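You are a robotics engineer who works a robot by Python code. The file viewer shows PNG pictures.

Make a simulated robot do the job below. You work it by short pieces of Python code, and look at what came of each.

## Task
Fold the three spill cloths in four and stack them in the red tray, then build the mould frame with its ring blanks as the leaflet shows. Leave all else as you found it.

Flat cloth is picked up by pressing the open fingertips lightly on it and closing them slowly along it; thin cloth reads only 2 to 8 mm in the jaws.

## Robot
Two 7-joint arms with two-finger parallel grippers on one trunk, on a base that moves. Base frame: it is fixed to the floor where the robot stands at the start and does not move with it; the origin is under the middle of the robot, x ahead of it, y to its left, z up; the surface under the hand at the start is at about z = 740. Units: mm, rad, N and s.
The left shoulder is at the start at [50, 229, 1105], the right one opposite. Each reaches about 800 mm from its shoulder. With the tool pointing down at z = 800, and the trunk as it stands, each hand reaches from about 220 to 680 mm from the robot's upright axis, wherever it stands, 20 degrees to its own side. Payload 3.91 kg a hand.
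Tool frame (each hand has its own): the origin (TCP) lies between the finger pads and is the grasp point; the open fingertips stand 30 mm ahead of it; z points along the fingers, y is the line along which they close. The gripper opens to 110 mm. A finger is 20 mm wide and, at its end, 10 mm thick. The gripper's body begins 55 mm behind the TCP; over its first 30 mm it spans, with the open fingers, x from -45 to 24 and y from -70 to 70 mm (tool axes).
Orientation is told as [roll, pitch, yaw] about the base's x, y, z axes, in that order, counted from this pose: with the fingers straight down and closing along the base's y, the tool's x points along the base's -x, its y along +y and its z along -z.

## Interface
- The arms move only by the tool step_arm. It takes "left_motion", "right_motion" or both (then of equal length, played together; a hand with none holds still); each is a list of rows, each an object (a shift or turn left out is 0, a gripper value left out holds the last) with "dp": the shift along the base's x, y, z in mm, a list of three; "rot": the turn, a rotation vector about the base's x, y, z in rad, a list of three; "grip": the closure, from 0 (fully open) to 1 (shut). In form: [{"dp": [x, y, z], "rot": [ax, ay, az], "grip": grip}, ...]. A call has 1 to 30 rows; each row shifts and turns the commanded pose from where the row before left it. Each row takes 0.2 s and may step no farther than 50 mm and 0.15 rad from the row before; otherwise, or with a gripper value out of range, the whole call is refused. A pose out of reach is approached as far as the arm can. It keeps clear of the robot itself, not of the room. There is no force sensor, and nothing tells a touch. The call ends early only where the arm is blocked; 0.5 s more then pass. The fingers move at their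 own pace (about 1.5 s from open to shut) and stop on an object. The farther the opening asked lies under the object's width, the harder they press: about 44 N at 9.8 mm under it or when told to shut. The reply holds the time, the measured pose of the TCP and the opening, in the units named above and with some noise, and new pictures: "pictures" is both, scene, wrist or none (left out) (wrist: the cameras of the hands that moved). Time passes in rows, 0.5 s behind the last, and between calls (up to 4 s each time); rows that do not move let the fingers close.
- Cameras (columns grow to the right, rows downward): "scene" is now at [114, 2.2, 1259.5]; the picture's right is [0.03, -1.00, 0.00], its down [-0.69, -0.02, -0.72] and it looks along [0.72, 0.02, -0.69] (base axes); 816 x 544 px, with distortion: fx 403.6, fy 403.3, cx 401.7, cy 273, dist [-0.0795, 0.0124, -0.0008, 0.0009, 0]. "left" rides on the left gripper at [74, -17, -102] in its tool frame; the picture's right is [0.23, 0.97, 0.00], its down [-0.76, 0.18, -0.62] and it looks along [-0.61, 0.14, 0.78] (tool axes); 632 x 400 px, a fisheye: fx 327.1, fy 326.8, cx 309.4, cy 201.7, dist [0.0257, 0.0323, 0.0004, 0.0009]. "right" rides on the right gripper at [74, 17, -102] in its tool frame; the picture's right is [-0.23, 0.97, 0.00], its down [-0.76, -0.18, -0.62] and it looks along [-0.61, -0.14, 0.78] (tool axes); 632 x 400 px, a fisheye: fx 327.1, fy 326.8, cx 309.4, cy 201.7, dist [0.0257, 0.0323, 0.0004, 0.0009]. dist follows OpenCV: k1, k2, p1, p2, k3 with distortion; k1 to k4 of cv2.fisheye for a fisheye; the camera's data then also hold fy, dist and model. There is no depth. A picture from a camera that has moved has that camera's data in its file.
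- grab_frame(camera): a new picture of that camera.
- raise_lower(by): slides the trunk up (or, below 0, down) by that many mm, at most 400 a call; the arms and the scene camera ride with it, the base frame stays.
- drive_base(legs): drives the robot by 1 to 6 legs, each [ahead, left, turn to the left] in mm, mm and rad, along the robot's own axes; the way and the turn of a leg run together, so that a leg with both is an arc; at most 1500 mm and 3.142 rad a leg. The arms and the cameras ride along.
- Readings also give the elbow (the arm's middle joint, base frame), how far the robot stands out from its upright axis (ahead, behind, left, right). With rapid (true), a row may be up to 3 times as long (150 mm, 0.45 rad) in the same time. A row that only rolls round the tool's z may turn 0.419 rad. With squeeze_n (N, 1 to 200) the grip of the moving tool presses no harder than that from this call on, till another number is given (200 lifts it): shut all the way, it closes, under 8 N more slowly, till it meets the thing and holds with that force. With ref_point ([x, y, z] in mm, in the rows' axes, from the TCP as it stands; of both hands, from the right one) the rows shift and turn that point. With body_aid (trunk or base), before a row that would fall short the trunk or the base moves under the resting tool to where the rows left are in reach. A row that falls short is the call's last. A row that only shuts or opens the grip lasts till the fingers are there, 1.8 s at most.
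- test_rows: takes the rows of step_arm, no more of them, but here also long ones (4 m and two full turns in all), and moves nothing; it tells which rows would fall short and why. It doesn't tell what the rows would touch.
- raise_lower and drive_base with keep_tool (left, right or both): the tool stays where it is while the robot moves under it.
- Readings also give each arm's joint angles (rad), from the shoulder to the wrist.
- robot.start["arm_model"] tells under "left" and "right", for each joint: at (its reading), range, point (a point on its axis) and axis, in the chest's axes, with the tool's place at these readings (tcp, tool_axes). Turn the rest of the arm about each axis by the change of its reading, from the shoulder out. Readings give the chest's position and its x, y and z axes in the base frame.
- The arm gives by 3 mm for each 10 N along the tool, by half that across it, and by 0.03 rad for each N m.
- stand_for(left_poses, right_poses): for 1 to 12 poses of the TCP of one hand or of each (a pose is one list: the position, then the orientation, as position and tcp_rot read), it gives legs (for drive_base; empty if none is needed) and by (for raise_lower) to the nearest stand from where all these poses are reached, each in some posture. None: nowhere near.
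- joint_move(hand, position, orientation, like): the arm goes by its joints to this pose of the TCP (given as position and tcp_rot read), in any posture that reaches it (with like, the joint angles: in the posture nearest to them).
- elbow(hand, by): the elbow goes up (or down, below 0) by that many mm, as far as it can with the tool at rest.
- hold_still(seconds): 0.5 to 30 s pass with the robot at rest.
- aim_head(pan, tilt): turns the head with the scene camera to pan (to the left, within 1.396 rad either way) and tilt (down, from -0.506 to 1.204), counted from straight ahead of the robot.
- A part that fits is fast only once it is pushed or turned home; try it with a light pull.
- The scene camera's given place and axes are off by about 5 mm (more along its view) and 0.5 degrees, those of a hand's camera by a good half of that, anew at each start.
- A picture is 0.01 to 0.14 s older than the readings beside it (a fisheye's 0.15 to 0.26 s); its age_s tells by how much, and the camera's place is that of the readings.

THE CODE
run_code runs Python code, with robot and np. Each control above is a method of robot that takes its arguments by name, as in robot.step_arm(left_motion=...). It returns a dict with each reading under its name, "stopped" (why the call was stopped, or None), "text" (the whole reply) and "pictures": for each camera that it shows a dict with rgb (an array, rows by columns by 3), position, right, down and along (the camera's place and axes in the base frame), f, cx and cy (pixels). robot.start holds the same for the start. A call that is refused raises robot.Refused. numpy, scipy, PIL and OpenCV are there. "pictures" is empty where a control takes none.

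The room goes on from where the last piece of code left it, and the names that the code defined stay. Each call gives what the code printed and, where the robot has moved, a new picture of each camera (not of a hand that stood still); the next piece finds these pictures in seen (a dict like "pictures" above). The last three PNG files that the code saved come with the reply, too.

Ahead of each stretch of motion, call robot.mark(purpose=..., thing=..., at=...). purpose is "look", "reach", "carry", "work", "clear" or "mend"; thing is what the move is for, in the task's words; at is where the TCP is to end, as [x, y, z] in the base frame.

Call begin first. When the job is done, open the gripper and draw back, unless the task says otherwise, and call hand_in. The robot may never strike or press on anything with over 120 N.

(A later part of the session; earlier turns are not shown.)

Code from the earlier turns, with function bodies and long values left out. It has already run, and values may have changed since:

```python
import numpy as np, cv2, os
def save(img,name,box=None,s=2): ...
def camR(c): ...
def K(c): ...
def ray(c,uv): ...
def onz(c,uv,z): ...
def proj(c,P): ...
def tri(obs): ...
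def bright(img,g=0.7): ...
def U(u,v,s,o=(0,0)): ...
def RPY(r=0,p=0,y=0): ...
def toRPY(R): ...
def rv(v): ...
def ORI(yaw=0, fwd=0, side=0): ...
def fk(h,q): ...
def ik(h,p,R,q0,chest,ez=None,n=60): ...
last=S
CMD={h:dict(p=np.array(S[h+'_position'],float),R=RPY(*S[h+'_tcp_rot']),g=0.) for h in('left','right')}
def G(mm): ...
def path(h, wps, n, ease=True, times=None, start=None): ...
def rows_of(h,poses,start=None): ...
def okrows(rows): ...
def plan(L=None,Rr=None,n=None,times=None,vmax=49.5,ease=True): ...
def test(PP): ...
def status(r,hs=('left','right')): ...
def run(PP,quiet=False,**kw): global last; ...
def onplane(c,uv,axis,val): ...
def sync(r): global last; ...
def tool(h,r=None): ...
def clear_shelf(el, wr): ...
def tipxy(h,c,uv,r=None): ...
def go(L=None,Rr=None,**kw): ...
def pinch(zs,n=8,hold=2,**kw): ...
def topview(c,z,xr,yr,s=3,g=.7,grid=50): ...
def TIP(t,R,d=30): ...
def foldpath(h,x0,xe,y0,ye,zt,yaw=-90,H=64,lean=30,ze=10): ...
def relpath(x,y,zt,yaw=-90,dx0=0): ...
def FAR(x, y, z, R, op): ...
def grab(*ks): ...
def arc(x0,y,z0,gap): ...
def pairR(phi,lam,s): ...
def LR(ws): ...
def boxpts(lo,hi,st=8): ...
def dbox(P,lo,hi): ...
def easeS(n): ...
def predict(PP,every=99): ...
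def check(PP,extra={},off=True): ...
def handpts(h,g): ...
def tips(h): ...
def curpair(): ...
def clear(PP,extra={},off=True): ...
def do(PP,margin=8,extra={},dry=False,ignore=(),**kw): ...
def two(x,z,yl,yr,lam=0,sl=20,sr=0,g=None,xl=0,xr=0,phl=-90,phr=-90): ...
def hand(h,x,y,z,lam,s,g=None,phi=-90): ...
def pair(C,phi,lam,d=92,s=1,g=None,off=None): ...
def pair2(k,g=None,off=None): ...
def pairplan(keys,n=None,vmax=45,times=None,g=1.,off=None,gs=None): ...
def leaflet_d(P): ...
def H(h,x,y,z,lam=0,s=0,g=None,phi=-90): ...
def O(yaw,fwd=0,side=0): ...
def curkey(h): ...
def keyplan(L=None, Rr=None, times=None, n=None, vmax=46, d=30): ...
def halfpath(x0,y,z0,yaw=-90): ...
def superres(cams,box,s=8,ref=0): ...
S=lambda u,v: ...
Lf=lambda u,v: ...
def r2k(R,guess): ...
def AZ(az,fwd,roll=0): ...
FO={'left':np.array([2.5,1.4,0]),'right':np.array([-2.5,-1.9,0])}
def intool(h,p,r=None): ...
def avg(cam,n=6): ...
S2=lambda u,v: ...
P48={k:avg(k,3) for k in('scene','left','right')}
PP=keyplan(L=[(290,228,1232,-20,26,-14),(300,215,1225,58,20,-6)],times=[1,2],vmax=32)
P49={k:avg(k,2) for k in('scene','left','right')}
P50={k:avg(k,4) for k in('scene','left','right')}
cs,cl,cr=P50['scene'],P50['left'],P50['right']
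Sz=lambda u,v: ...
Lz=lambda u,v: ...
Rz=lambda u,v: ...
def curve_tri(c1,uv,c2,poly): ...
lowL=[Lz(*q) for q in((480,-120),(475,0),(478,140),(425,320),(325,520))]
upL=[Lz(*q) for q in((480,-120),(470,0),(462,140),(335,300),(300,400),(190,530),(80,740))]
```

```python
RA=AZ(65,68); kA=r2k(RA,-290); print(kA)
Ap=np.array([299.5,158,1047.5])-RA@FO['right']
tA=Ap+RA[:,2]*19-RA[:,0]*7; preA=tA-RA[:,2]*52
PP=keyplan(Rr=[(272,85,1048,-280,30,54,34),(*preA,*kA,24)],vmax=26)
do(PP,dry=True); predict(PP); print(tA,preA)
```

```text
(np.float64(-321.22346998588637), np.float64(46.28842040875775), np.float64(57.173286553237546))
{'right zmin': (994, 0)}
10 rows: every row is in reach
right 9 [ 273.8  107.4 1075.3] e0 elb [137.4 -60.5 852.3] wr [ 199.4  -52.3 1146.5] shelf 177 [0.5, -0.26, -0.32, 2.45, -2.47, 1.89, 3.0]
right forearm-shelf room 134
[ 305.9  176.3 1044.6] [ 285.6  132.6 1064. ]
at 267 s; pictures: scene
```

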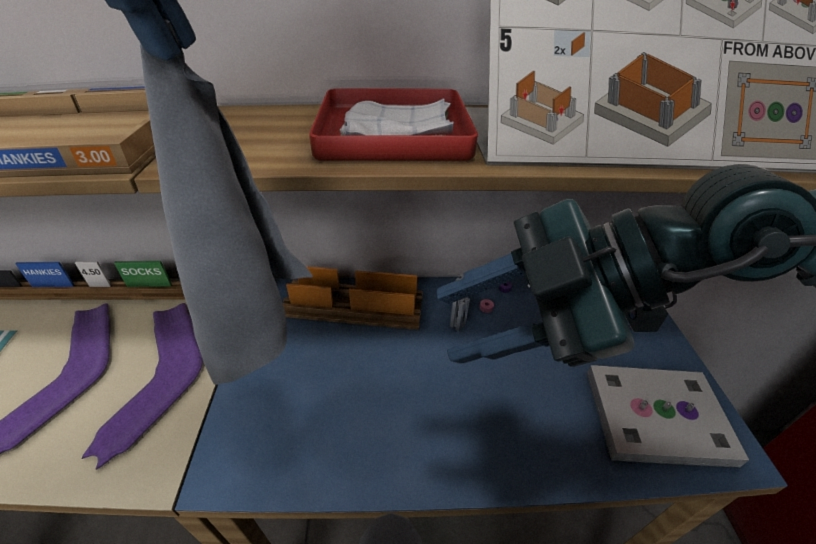

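```python
for (dx,dy,dz,az,fw) in((0,0,-140,65,68),(20,20,-140,65,68),(20,20,-140,80,68),(20,20,-140,80,60),(20,0,-140,65,58),(20,-60,-140,80,62),(20,40,-100,85,62)):
    R=AZ(az,fw); k=r2k(R,-290); t=tA+[dx,dy,dz]
    PP=keyplan(Rr=[(*(t-R[:,2]*52),*k,24),(*t,*k,24)],vmax=26)
    ch=np.array(last['chest position'],float); q=np.array(last['right_joint angles']); mq=0
    for p,RR,g in PP['right']:
        q,e,pts=ik('right',p,RR,q,ch); mq=max(mq,q[6])
    print((dx,dy,dz,az,fw),np.round(k),np.round(q,2).tolist(),'max j7 %.2f'%mq,np.round(pts[3]),np.round(pts[5]))
```

```text
(0, 0, -140, 65, 68) [-321.   46.   57.] [0.25, 0.23, -0.7, 2.24, -2.51, 1.08, 2.97] max j7 3.00 [  69. -202.  813.] [220.  -9. 987.]
(20, 20, -140, 65, 68) [-321.   46.   57.] [0.31, 0.17, -0.72, 2.14, -2.51, 1.06, 2.97] max j7 3.00 [  87. -184.  817.] [240.  11. 987.]
(20, 20, -140, 80, 68) [-295.   23.   66.] [1.86, 0.35, -2.3, 2.0, -1.11, -0.32, 2.76] max j7 2.88 [ 266. -238. 1175.] [291.  -5. 987.]
(20, 20, -140, 80, 60) [-289.   17.   59.] [0.82, 0.43, -1.05, 2.0, -2.03, 0.91, 3.0] max j7 3.00 [ 195. -257.  914.] [ 293.    9. 1015.]
(20, 0, -140, 65, 58) [-311.   34.   50.] [0.34, 0.08, -0.63, 2.17, -2.53, 1.38, 2.95] max j7 3.00 [  97. -157.  819.] [ 247.    7. 1021.]
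(20, -60, -140, 80, 62) [-291.   18.   60.] [1.77, 0.71, -2.14, 2.11, -1.17, 0.04, 2.63] max j7 2.63 [ 221. -335. 1142.] [ 292.  -75. 1008.]
(20, 40, -100, 85, 62) [-281.    9.   62.] [1.86, 0.38, -2.07, 1.95, -1.14, 0.03, 2.83] max j7 2.83 [ 263. -244. 1178.] [ 309.   23. 1048.]
at 267 s; pictures: none, as the robot has not moved
```

```python
RA=AZ(81,64); kA=r2k(RA,-290)
Aest=np.array([338,98,910.]); preA=Aest-RA[:,2]*62-RA[:,0]*7
PP=keyplan(L=[(320,152,1087,76,20,-6)],Rr=[(*preA,*kA,26)],n=13)
robot.mark(purpose='reach',thing='grey spill cloth',at=TIP(Aest+RA[:,2]*19,RA).tolist())
do(PP)
robot.hold_still(seconds=1.5)
P51={k:avg(k,2) for k in('scene','left','right')}
cs,cl,cr=P51['scene'],P51['left'],P51['right']
save(bright(cs['rgb'],.6),'a.png',(270,180,490,480),4)
save(bright(cr['rgb'],.5),'b.png',(180,20,440,270),4)
save(bright(cl['rgb'],.6),'c.png',(270,0,470,160),5)
```

```text
{'left zmin': (1082, 12), 'right zmin': (903, 12)}
13 rows: every row is in reach
left p [ 309.1  155.8 1114.5] err [-0.7  0.7 -0.5] rerr(deg) [-0.1 -0.2 -0.1] open 1.9 elbow [170.9, 468.1, 1291.9] q [2.356, 0.585, -1.761, 2.04, 1.937, -1.356, 2.724]
right p [323.8  18.7 955.7] err [-1.7 -0.7 -0.9] rerr(deg) [ 0.1 -0.2 -0.2] open 26.2 elbow [149.1, -404.0, 1103.0] q [1.593, 1.049, -1.833, 2.15, -0.881, 0.37, 2.225]
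chest [-72.4, 83.8, 1104.9] stopped None t 269.5
at 272 s; pictures: scene, right, left, a.png, b.png, c.png
```

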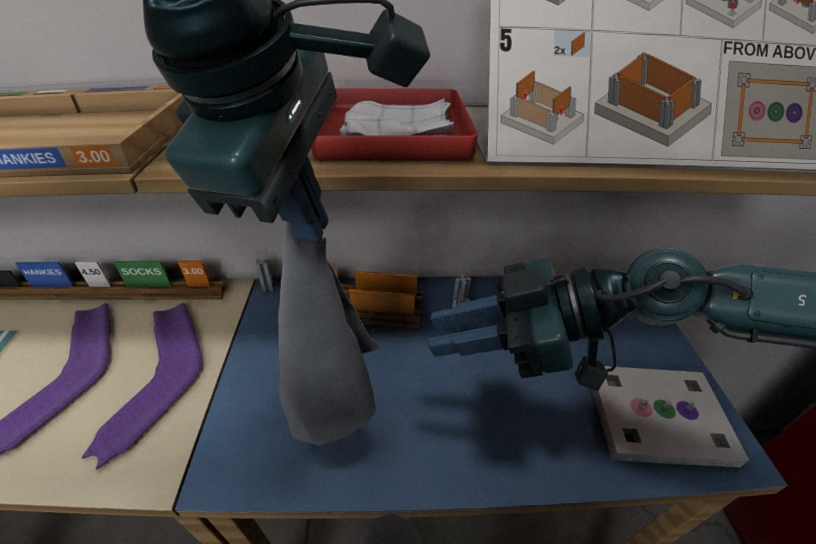

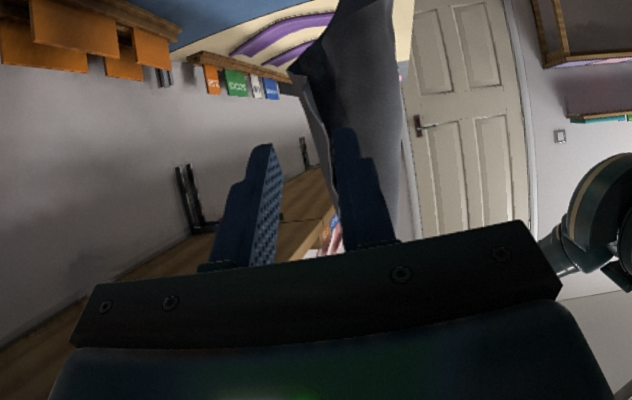

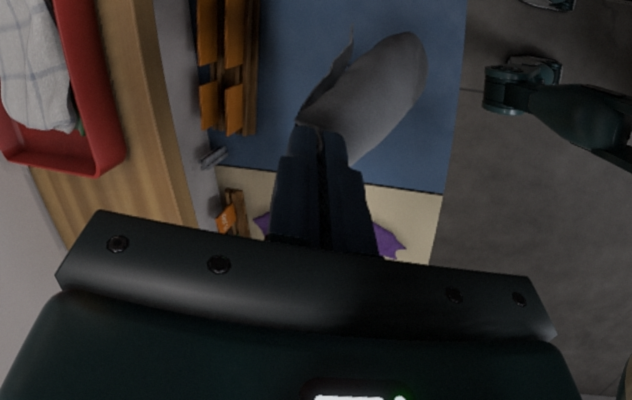

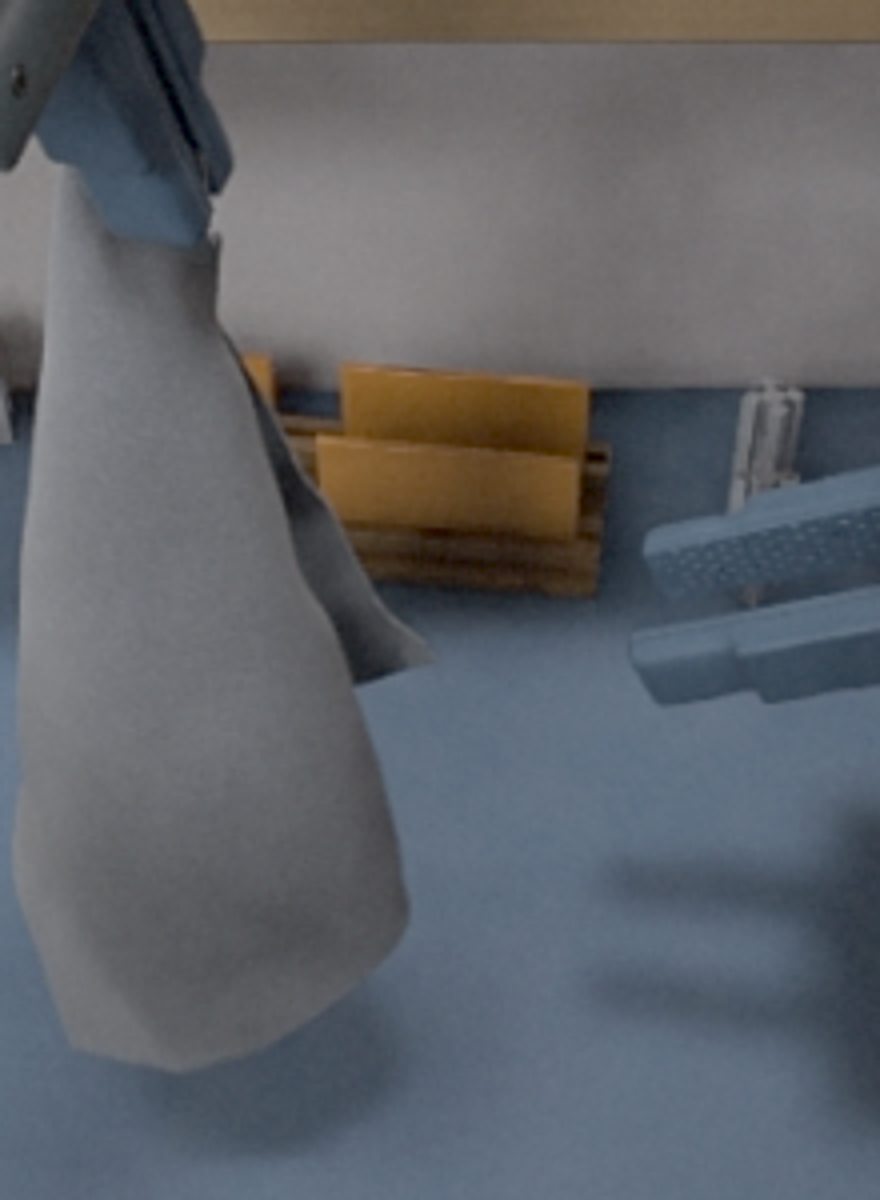

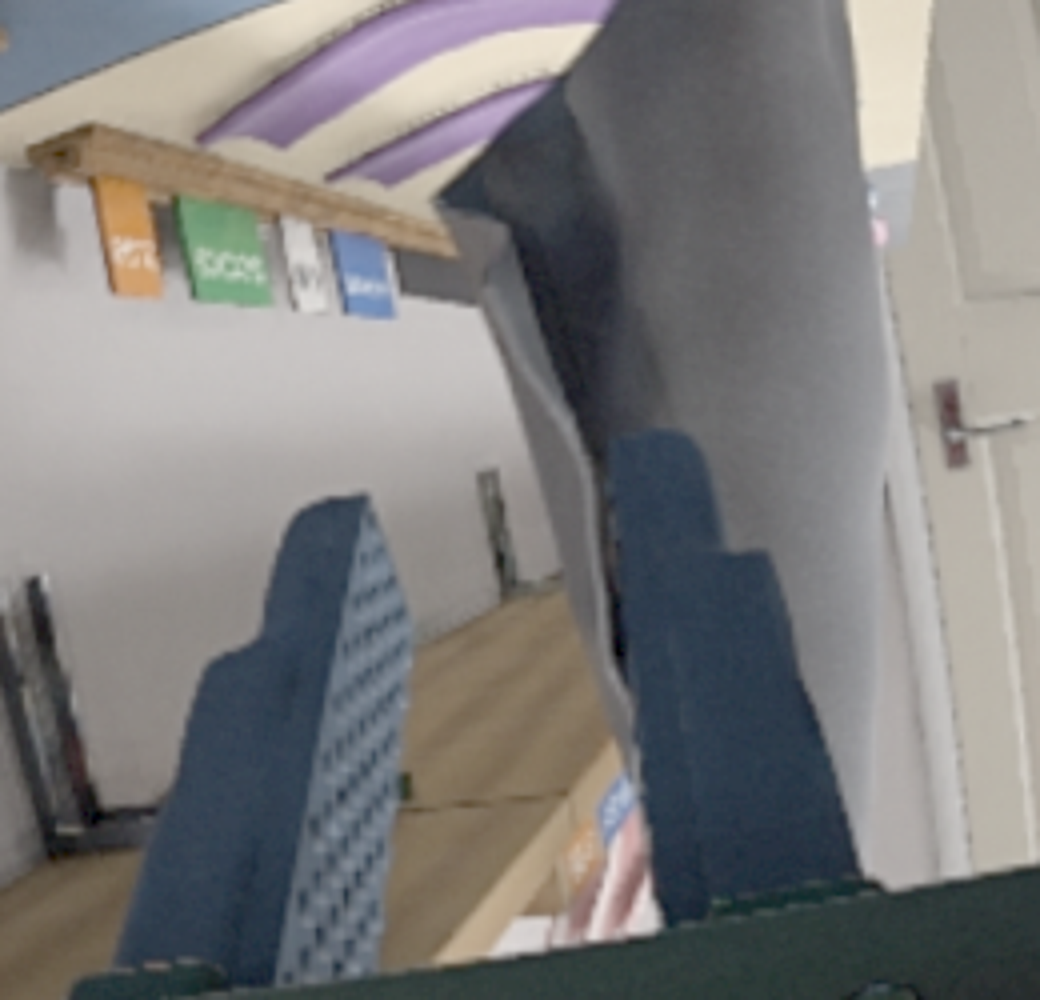

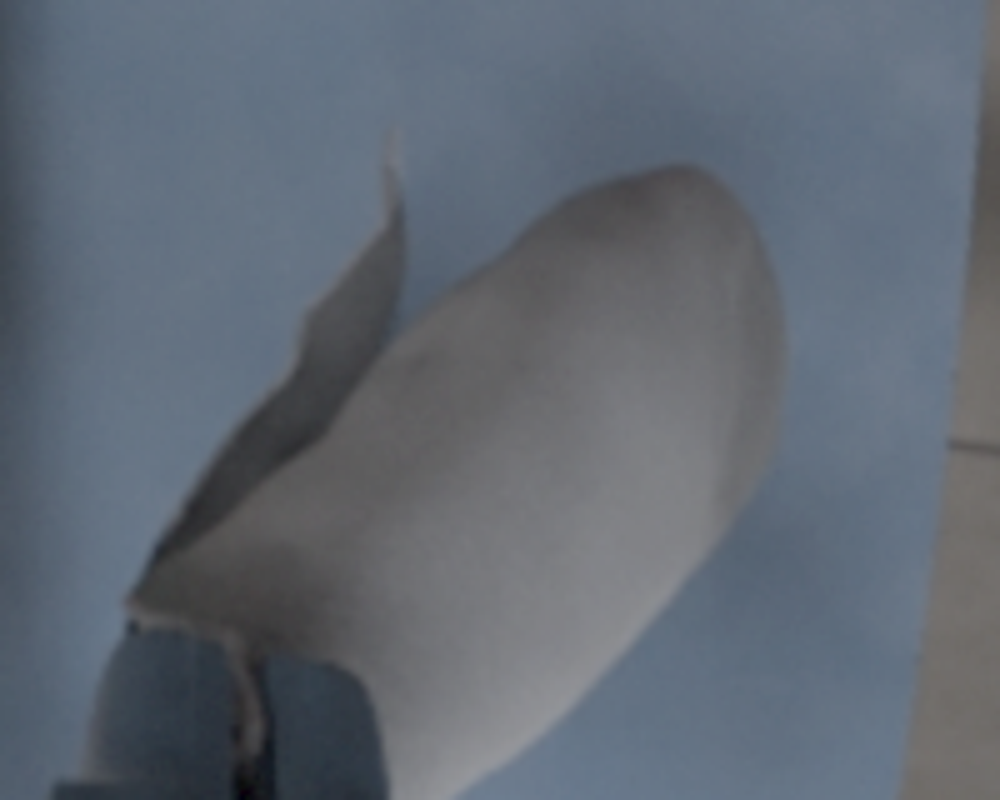

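```python
P52={k:avg(k,2) for k in('scene','left','right')}
cs,cl,cr=P52['scene'],P52['left'],P52['right']
save(bright(cs['rgb'],.6),'a.png',(320,270,460,390),8)
save(bright(cr['rgb'],.5),'b.png',(250,40,390,220),6)
save(bright(cl['rgb'],.6),'c.png',(290,0,440,140),6)
```

```text
at 273 s; pictures: a.png, b.png, c.png
```

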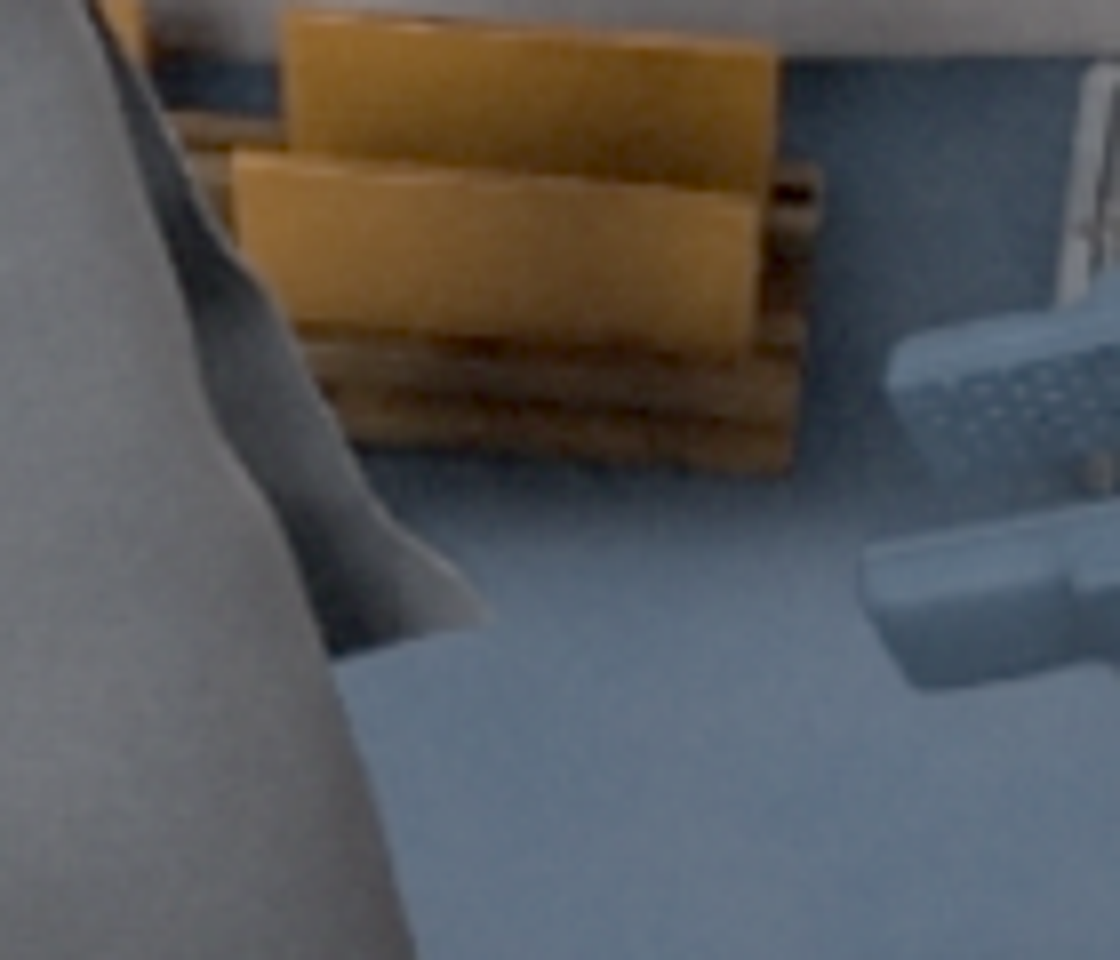

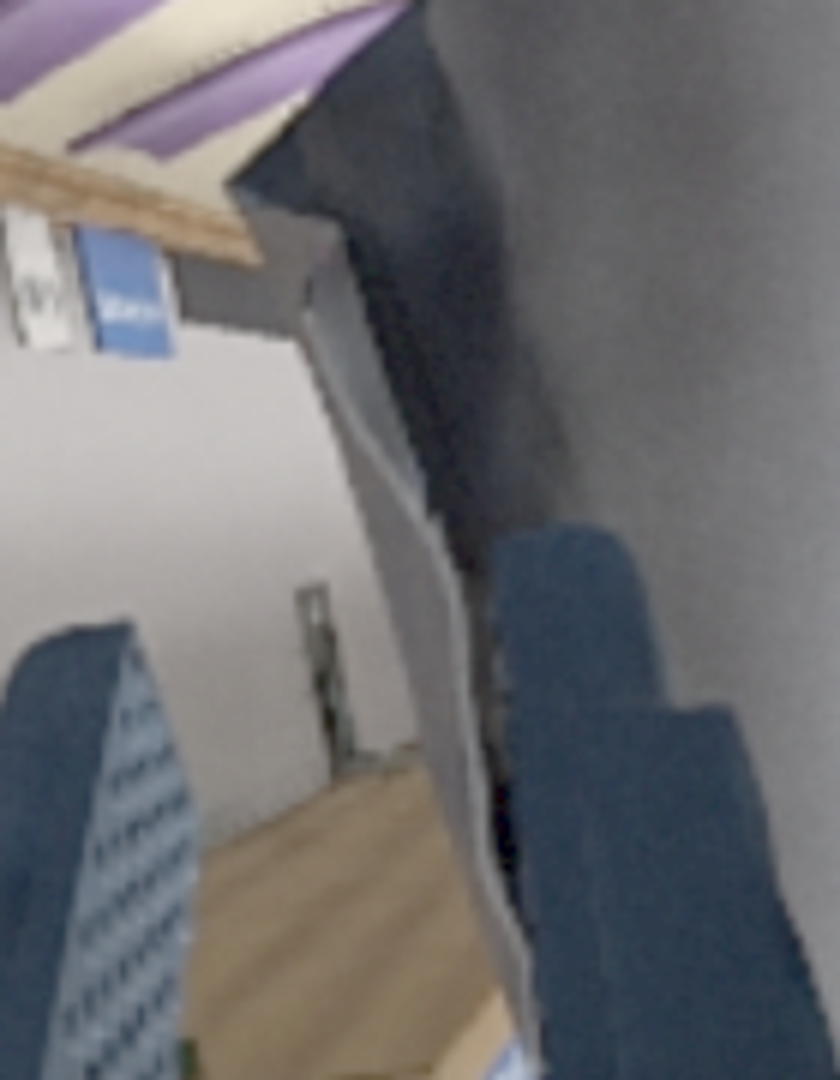

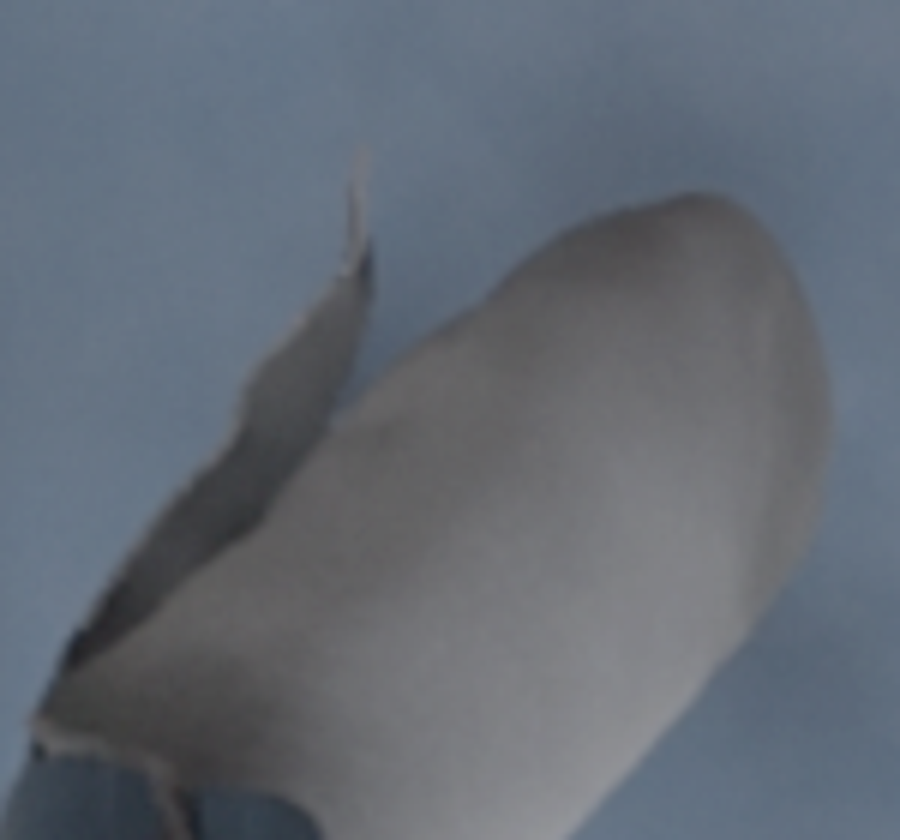

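```python
Sz=lambda u,v:U(u,v,8,(320,270)); Lz=lambda u,v:U(u,v,6,(290,0)); Rz=lambda u,v:U(u,v,6,(250,40))
last=robot.test_rows(right_motion=[{'dp':[0,0,0]}]) if False else last
for nm,o in(('S+R',[(cs,Sz(495,620)),(cr,Rz(308,305))]),('L+R',[(cl,Lz(365,148)),(cr,Rz(308,305))]),('S+L',[(cs,Sz(495,620)),(cl,Lz(365,148))])):
    p,e=tri(o); print(nm,p,e,intool('right',p))
p,e=tri([(cs,Sz(400,640)),(cr,Rz(338,228))]); print('low',p,e,intool('right',p))
p,e=tri([(cs,Sz(390,522)),(cr,Rz(440,530))]); print('up',p,e,intool('right',p))
pt=np.array(last['right_position']); Rt=RPY(*last['right_tcp_rot'])
for loc in((-10,13,30),(10,23,30),(-10,-13,30),(10,-13,30)):
    uv=np.ravel(proj(cs,(pt+Rt@np.array(loc))[None])); print(loc,np.round((uv-[320,270]+.5)*8))
```

```text
S+R [341.7 106.6 905.5] [0.8, 0.8] [  8.6  -1.6 102.5]
L+R [342.6 101.1 907. ] [1.6, 1.6] [ 9.5 -3.3 97.2]
S+L [345.8 104.  899.5] [3.0, 3.0] [ 14.8  -6.1 103.5]
low [342.  120.8 897. ] [1.6, 1.6] [ 10.1   0.4 119. ]
up [335.7 119.7 932.8] [0.4, 0.4] [-21.3   6.4 101.4]
(-10, 13, 30) [908. 539.]
(10, 23, 30) [961. 698.]
(-10, -13, 30) [928. 392.]
(10, -13, 30) [985. 490.]
at 273 s; pictures: none, as the robot has not moved
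```

```python
t=tips('right')+CMD['right']['R']@np.array([0.5,0.5,88.5])
PP=keyplan(Rr=[(*t,None,None,None,25)],n=7)
do(PP)
P53={k:avg(k,1) for k in('scene','left','right')}
save(bright(P53['scene']['rgb'],.6),'a.png',(320,270,460,390),6)
save(bright(P53['right']['rgb'],.5),'b.png',(230,80,400,260),5)
save(bright(P53['left']['rgb'],.6),'c.png',(290,0,440,140),5)
```

```text
{'right zmin': (863, 6)}
7 rows: every row is in reach
right p [335.6  97.  916.7] err [-1.9 -0.8 -0.7] rerr(deg) [ 0.1 -0.1  0. ] open 25.2 elbow [220.9, -338.0, 1110.0] q [1.625, 0.728, -1.997, 2.033, -0.972, 0.117, 2.363]
chest [-72.4, 83.9, 1104.9] stopped None t 275.2
at 276 s; pictures: scene, right, a.png, b.png, c.png
```

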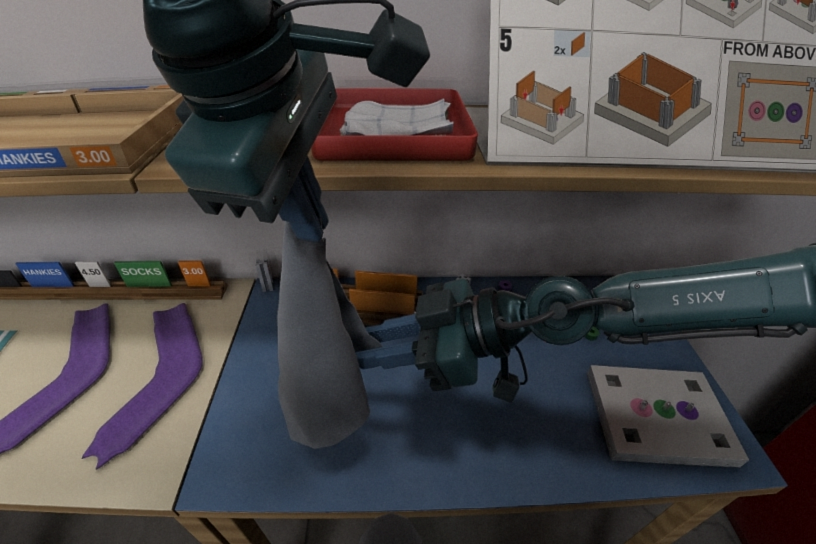

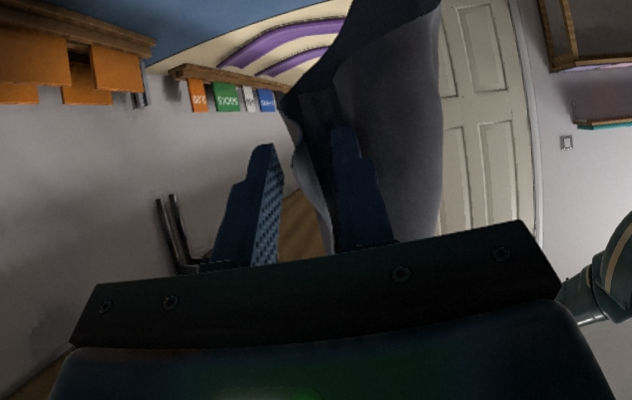

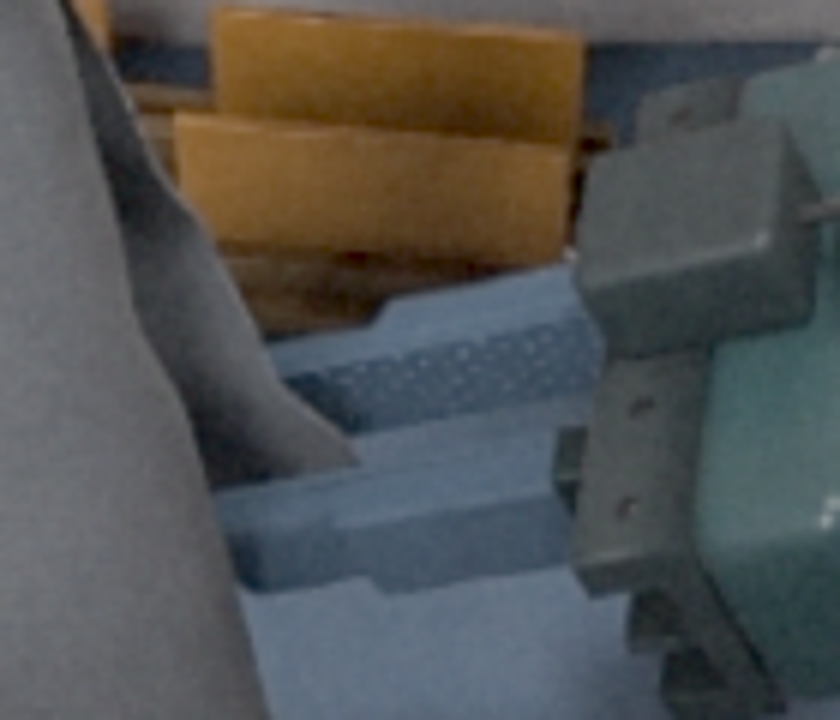

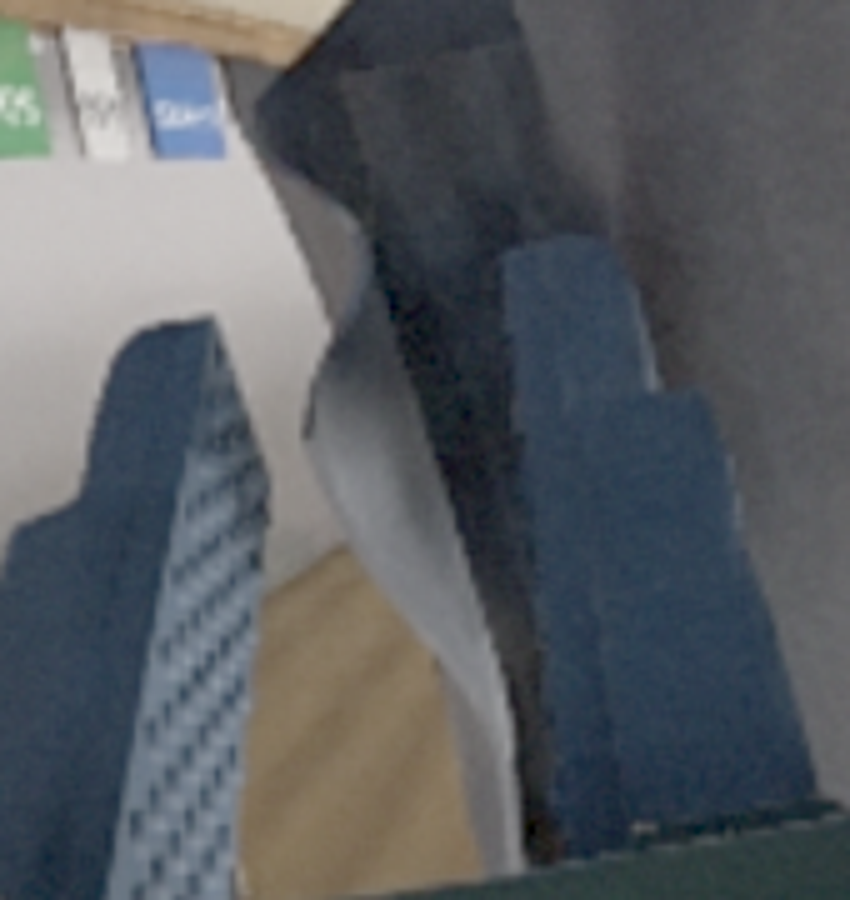

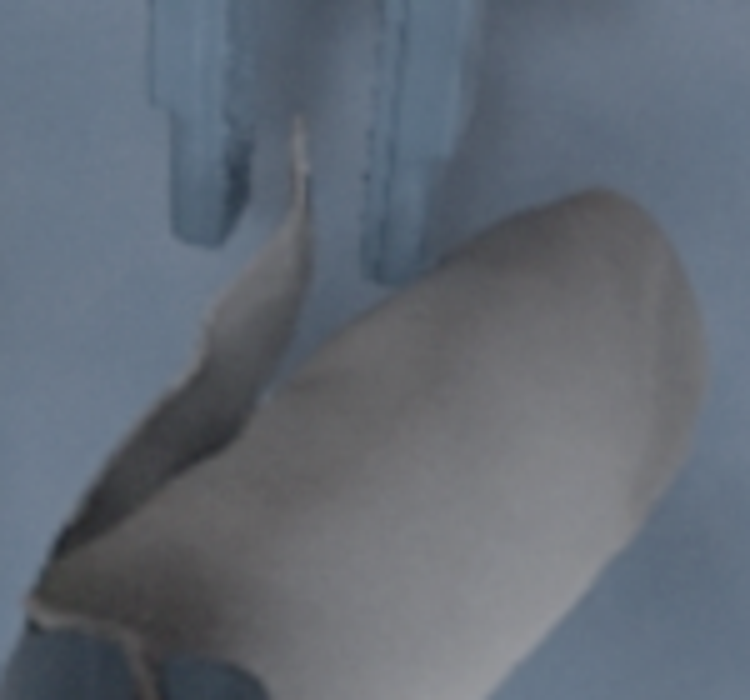

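```python
robot.mark(purpose='work',thing='grey spill cloth',at=[280,-25,1032])
c=CMD['right']
r=run({'right':[(c['p'],c['R'],G(max(0,25-8*(i+1)))) for i in range(4)]})
print(curkey('left'),curkey('right'))
Lk=[(312,160,1068,30,17,-10),(295,178,1030,-40,12,-18),(282,192,1006,-90,8,-24)]
Rk=[(330,88,925,-283,16,52),(302,25,972,-276,12,34),(276,-14,1005,-270,8,20)]
PPs=keyplan(L=Lk,Rr=Rk,times=[1,2.3,3.4],vmax=30)
print([round(np.linalg.norm((a[0]+a[1][:,2]*30)-(b[0]+b[1][:,2]*30))) for a,b in zip(PPs['left'],PPs['right'])])
do(PPs,dry=True); predict(PPs)
```

```text
right p [335.6  97.1 916.8] err [-1.9 -0.7 -0.6] rerr(deg) [ 0.1 -0.1  0. ] open 1.8 elbow [220.9, -338.0, 1110.0] q [1.625, 0.728, -1.997, 2.033, -0.972, 0.117, 2.363]
chest [-72.4, 83.9, 1104.9] stopped None t 277.3
[np.float64(320.0), np.float64(152.0), np.float64(1087.0), np.float64(76.0), np.float64(20.0), np.float64(-6.0), 0.0] [np.float64(341.6778648367182), np.float64(124.41735129434929), np.float64(904.225325911034), np.float64(-289.86489710788095), np.float64(17.783029568139227), np.float64(62.589172168651594), 0.0]
[185, 183, 180, 176, 172, 168, 164, 161, 158, 155, 153, 152, 153, 155, 158, 162, 166, 171, 177, 183, 189, 195, 201, 205, 206]
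{'left zmin': (1000, 24), 'right zmin': (864, 0)}
25 rows: every row is in reach
left 24 [ 278.2  204.2 1033.1] e0 elb [ 154.7  561.9 1161.1] wr [ 254.1  281.6 1205. ] shelf 154 [1.87, 0.99, -1.52, 2.26, 1.88, -1.26, -0.31]
left forearm-shelf room 154
right 24 [ 272.1  -24.3 1032.9] e0 elb [ 103.1 -327.8 1322.6] wr [ 247.3  -89.2 1209.7] shelf 162 [2.68, 0.67, -2.4, 2.27, -0.84, 0.77, 2.59]
right forearm-shelf room 73
at 277 s; pictures: scene, right
```

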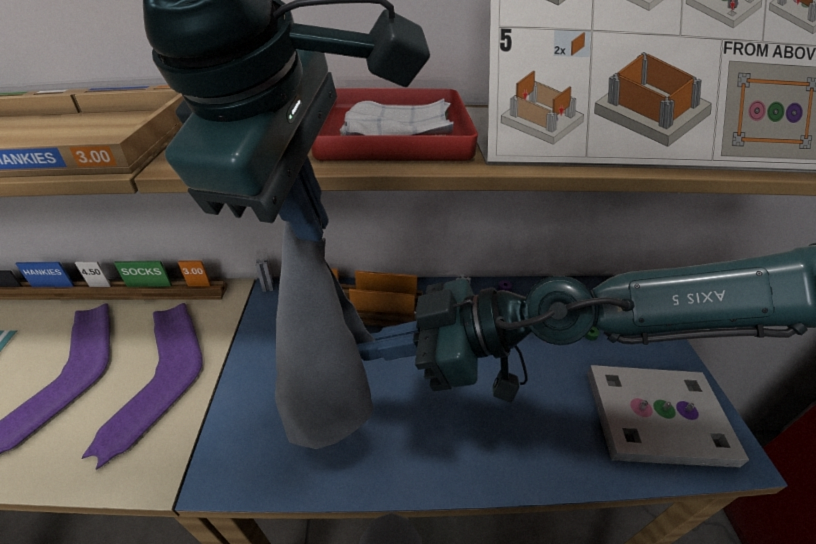

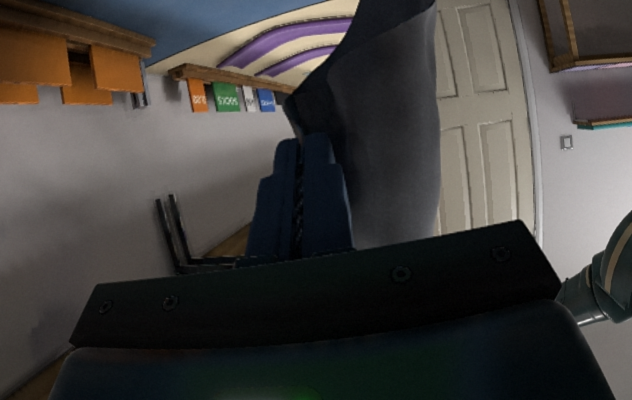

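```python
do(PPs)
robot.hold_still(seconds=0.8)
P54={k:avg(k,1) for k in('scene','left','right')}
save(bright(P54['scene']['rgb'],.6),'a.png',(200,170,600,544),3)
```

```text
{'left zmin': (1000, 24), 'right zmin': (864, 0)}
25 rows: every row is in reach
left p [ 277.4  204.5 1032.9] err [-0.8  0.3 -0.2] rerr(deg) [-0.1  0.3 -0.2] open 1.9 elbow [155.0, 562.9, 1158.0] q [1.854, 0.997, -1.501, 2.265, 1.88, -1.264, -0.305]
right p [ 270.1  -25.5 1032.3] err [-2.  -1.2 -0.6] rerr(deg) [0.3 0.  0. ] open 1.8 elbow [115.0, -346.9, 1297.0] q [2.574, 0.759, -2.279, 2.278, -0.956, 0.859, 2.691]
chest [-72.3, 83.8, 1105.4] stopped None t 282.7
at 284 s; pictures: scene, right, left, a.png
```

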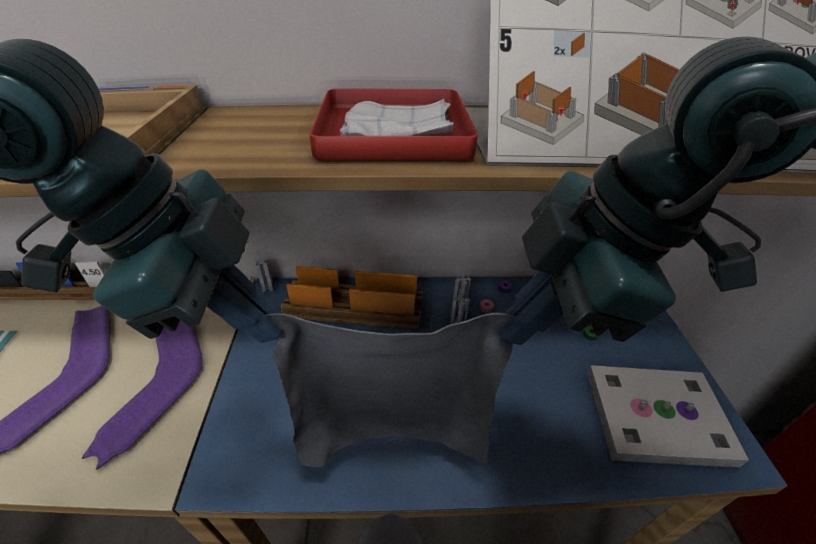

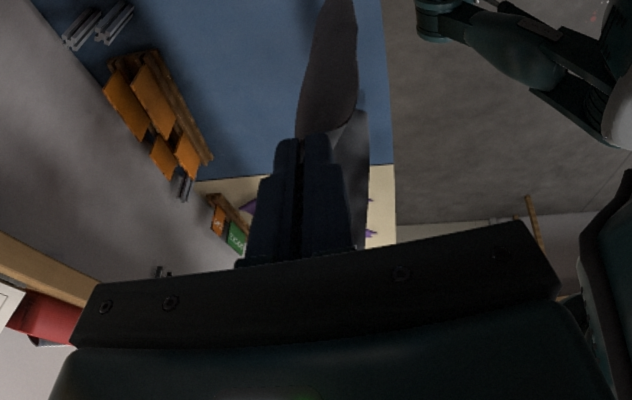

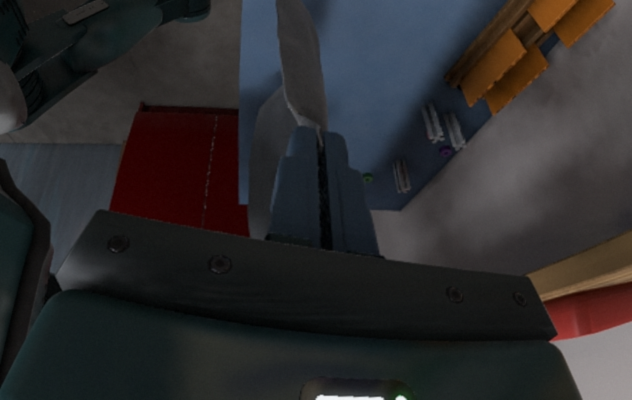

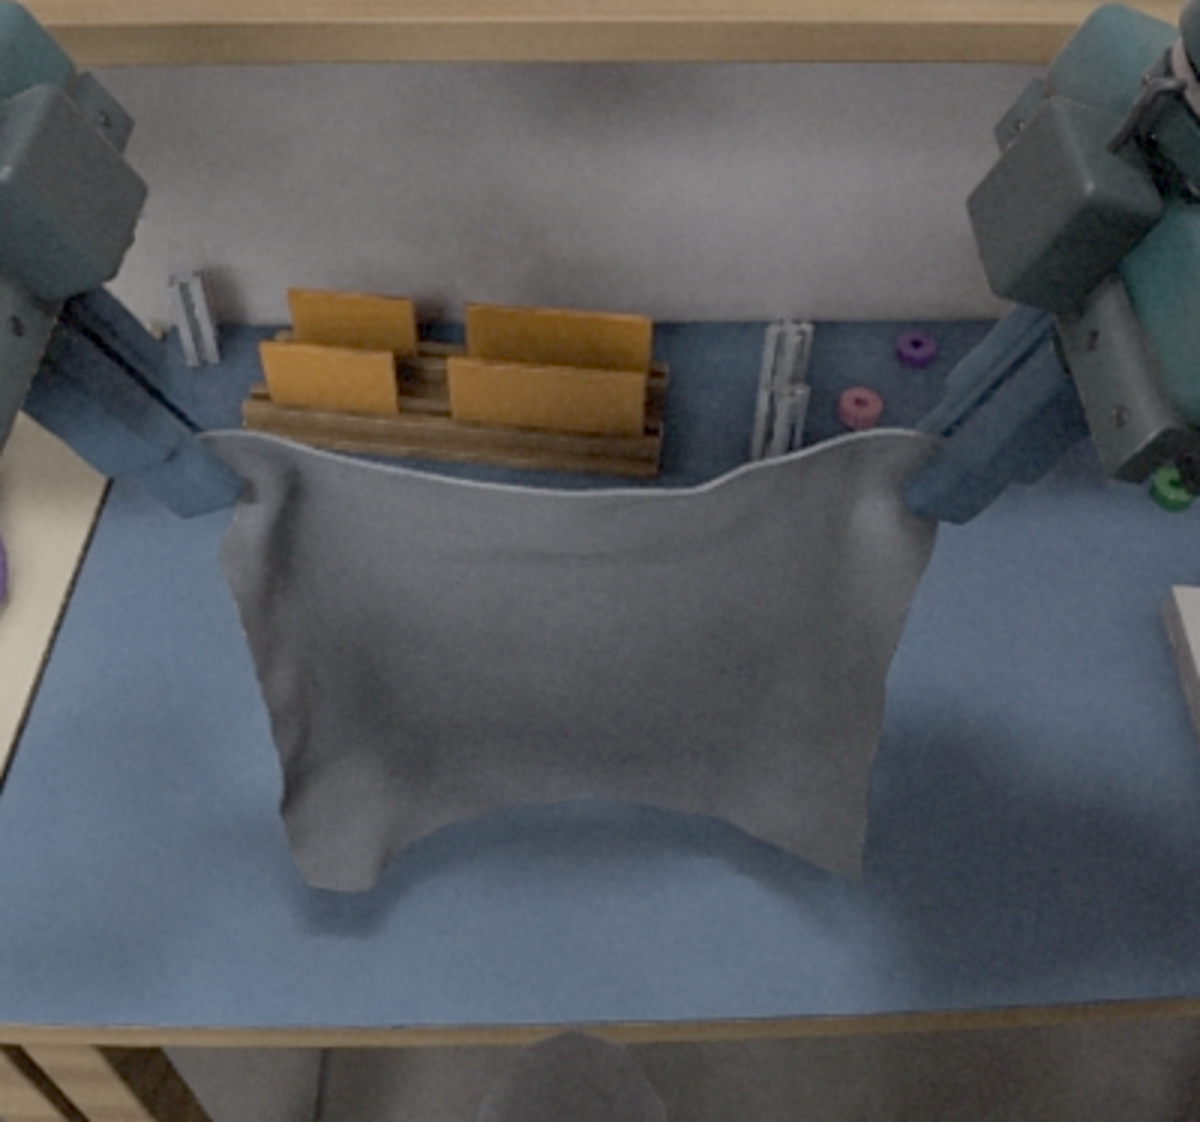

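```python
cs=P54['scene']
for z in(750,765): print(z,[np.round(onz(cs,U(*q,3,(200,170)),z)).tolist() for q in((305,882),(372,888),(590,795),(860,878))])
def two2(x,z,fwd,yl=195.5,yr=-16.5,sl=-22,sr=18,op=None): return (x+3,yl,z+.7,-90,fwd,sl,op),(x-2,yr,z,-270,fwd,sr,op)
ws=[two2(272,984,8),two2(296,955,12),two2(345,908,20),two2(398,858,27)]
PP=keyplan(L=[w[0] for w in ws],Rr=[w[1] for w in ws],times=[2,4.5,8,11.5],n=14)
robot.mark(purpose='work',thing='grey spill cloth',at=[268,-27,776])
do(PP)
P55={k:avg(k,1) for k in('scene','left','right')}
save(bright(P55['scene']['rgb'],.6),'a.png',(250,250,550,520),4)
```

```text
750 [[275.0, 213.0, 750.0], [273.0, 184.0, 750.0], [316.0, 91.0, 750.0], [277.0, -26.0, 750.0]]
765 [[268.0, 209.0, 765.0], [266.0, 181.0, 765.0], [308.0, 91.0, 765.0], [270.0, -22.0, 765.0]]
{'left zmin': (850, 13), 'right zmin': (851, 13)}
14 rows: every row is in reach
left p [387.9 207.7 883.9] err [-0.5  1.   0.4] rerr(deg) [-0.  -0.2 -0.2] open 1.9 elbow [181.9, 547.0, 1096.2] q [1.543, 0.915, -1.763, 2.101, 1.105, -0.876, -0.318]
right p [381.9 -26.1 883.1] err [-1.1 -0.3 -0.3] rerr(deg) [-0.1  0.1  0. ] open 1.8 elbow [202.0, -359.9, 1117.1] q [1.649, 0.824, -1.874, 2.119, -2.079, 0.925, 2.979]
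chest [-72.4, 83.8, 1105.1] stopped None t 287.2
at 287 s; pictures: scene, right, left, a.png
```

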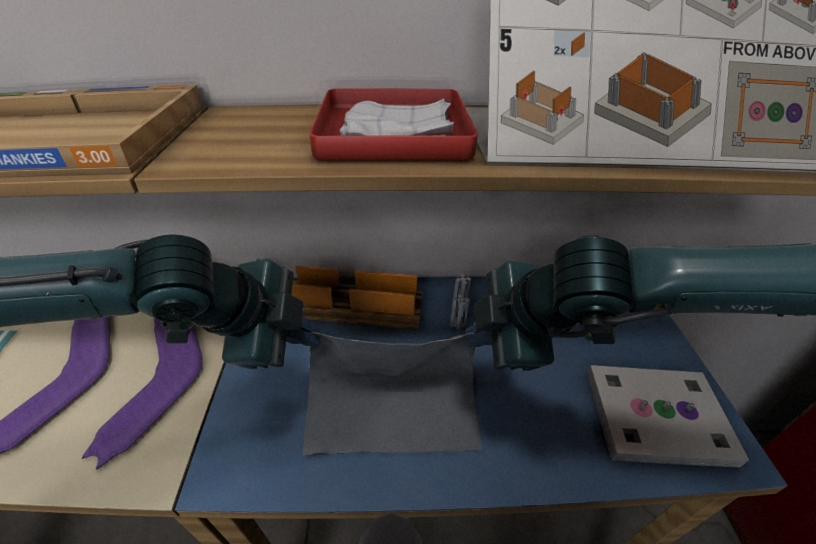

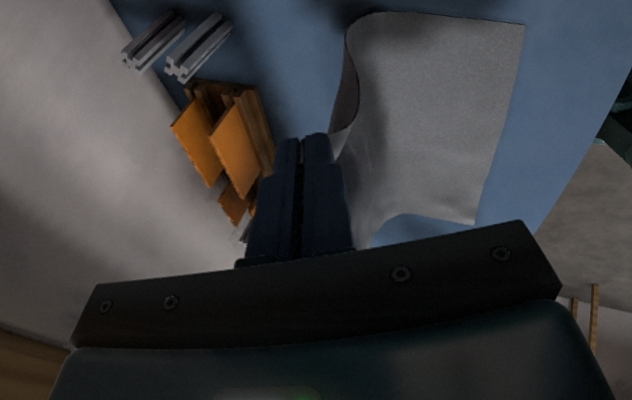

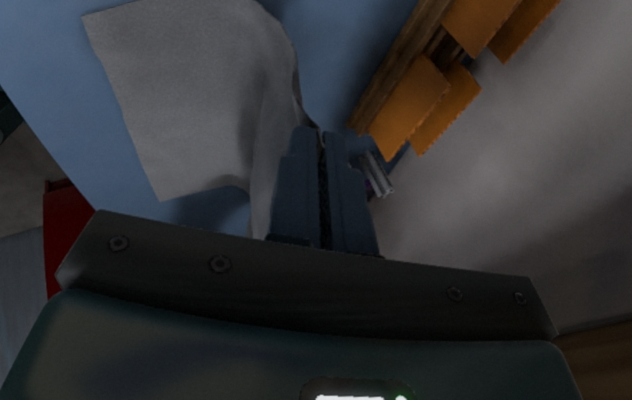

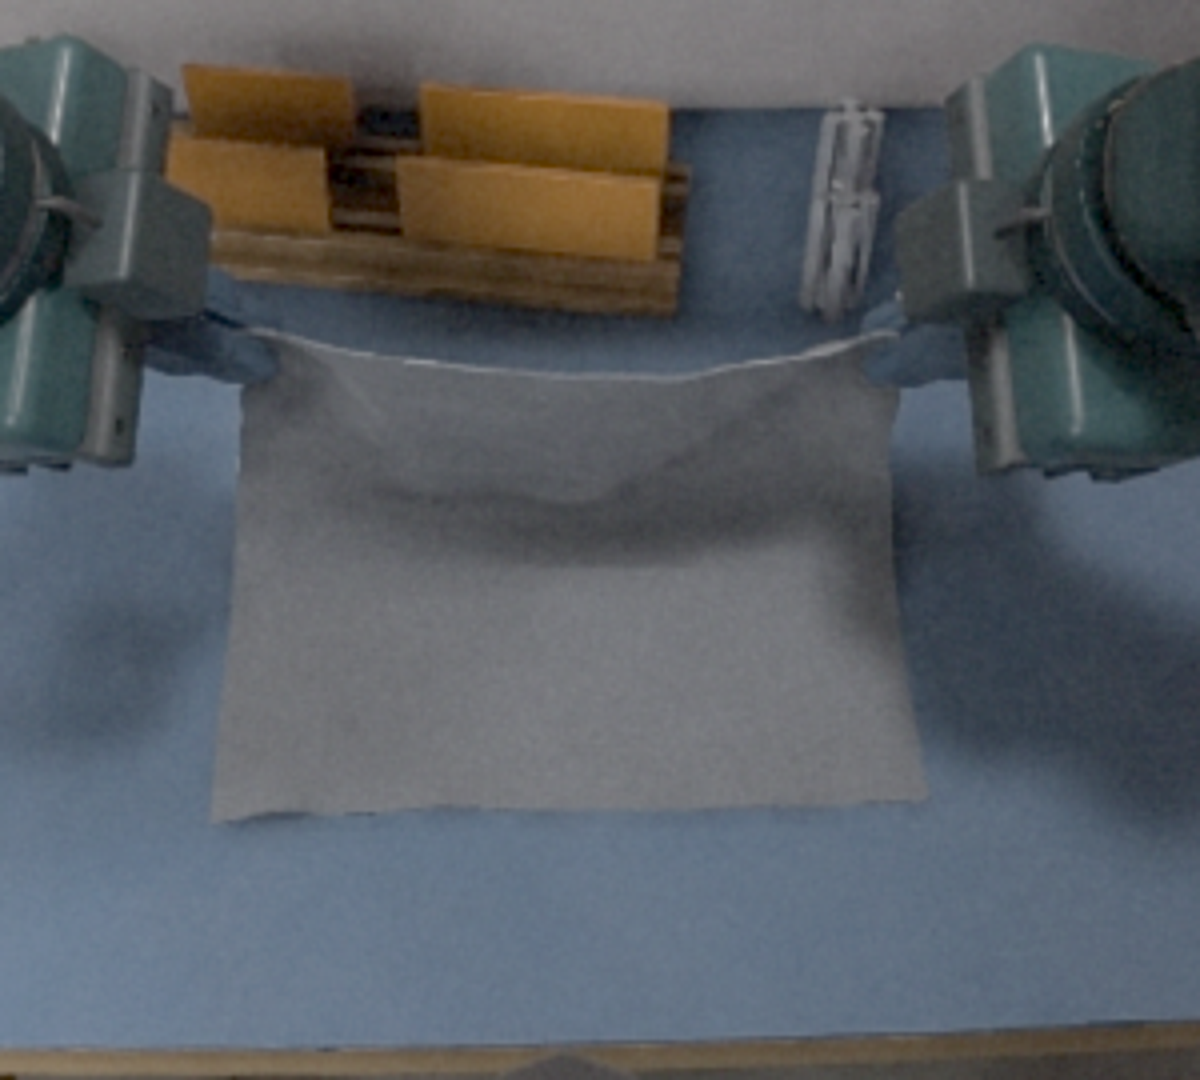

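```python
cl,cr,cs=P55['left'],P55['right'],P55['scene']
eL=onz(cl,(82,17),743); eR=onz(cr,(525,25),741.5)
print(eL,eR,'told',eL-CMD['left']['R']@FO['left'],eR-CMD['right']['R']@FO['right'],'scene',onz(cs,U(212,822,4,(250,250)),742),onz(cs,U(928,798,4,(250,250)),741))
print('cross',onz(cl,(160,201),742),onz(cr,(473,225),742))
def k2(xl,xr,z,fwd,yl=195.5,yr=-16.5,sl=-22,sr=18,op=None,yawr=-270): return (xl,yl,z+.7,-90,fwd,sl,op),(xr,yr,z,yawr,fwd,sr,op)
ws=[k2(398,394,842,29,yawr=-268),k2(368,364,826,31,yawr=-266),k2(328,324,798,33,yawr=-264),k2(304,300,768,34,yawr=-264),k2(299,295,755,34,yawr=-264)]
PP=keyplan(L=[w[0] for w in ws],Rr=[w[1] for w in ws],times=[2,4.5,7.5,10,11.5],n=14)
do(PP,dry=True); predict(PP,5)
```

```text
[298.9 214.1 743. ] [297.5 -32.  741.5] told [297.2 211.8 743.2] [296.1 -34.3 739.9] scene [290.1 215.5 742. ] [299.3 -23.7 741. ]
cross [310.2 -16.5 742. ] [288.  211.6 742. ]
{'left zmin': (746, 13), 'right zmin': (747, 13)}
14 rows: every row is in reach
left 4 [364.6 206.7 855.8] e0 elb [ 173.5  552.3 1076.8] wr [ 275.4  278.  1007.7] shelf 105 [1.45, 0.94, -1.79, 2.19, 0.85, -0.86, -0.18]
left 9 [298.6 206.7 806.7] e0 elb [ 150.2  562.1 1037.4] wr [201.  278.  953.3] shelf 195 [1.23, 0.99, -1.85, 2.35, 0.4, -0.92, 0.05]
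left 13 [283.4 206.7 778.8] e0 elb [ 144.6  560.4 1019.5] wr [185.  278.  924.8] shelf 207 [1.13, 0.98, -1.87, 2.33, 0.25, -0.91, 0.11]
left forearm-shelf room 64
right 4 [360.4 -25.8 855.7] e0 elb [ 192.1 -368.  1075.7] wr [ 268.8  -84.4 1011.5] shelf 109 [1.45, 0.86, -1.79, 2.2, -2.33, 0.99, 3.0]
right 9 [294.2 -25.8 806.6] e0 elb [ 148.9 -379.4  994.2] wr [194.1 -84.4 957. ] shelf 200 [1.0, 0.92, -1.6, 2.36, -2.74, 1.13, 3.0]
right 13 [279.  -25.8 778.7] e2 elb [ 130.5 -378.7  968.6] wr [178.  -84.4 928.5] shelf 228 [0.84, 0.91, -1.56, 2.34, -2.86, 1.12, 2.99]
right forearm-shelf room 70
at 287 s; pictures: scene
```

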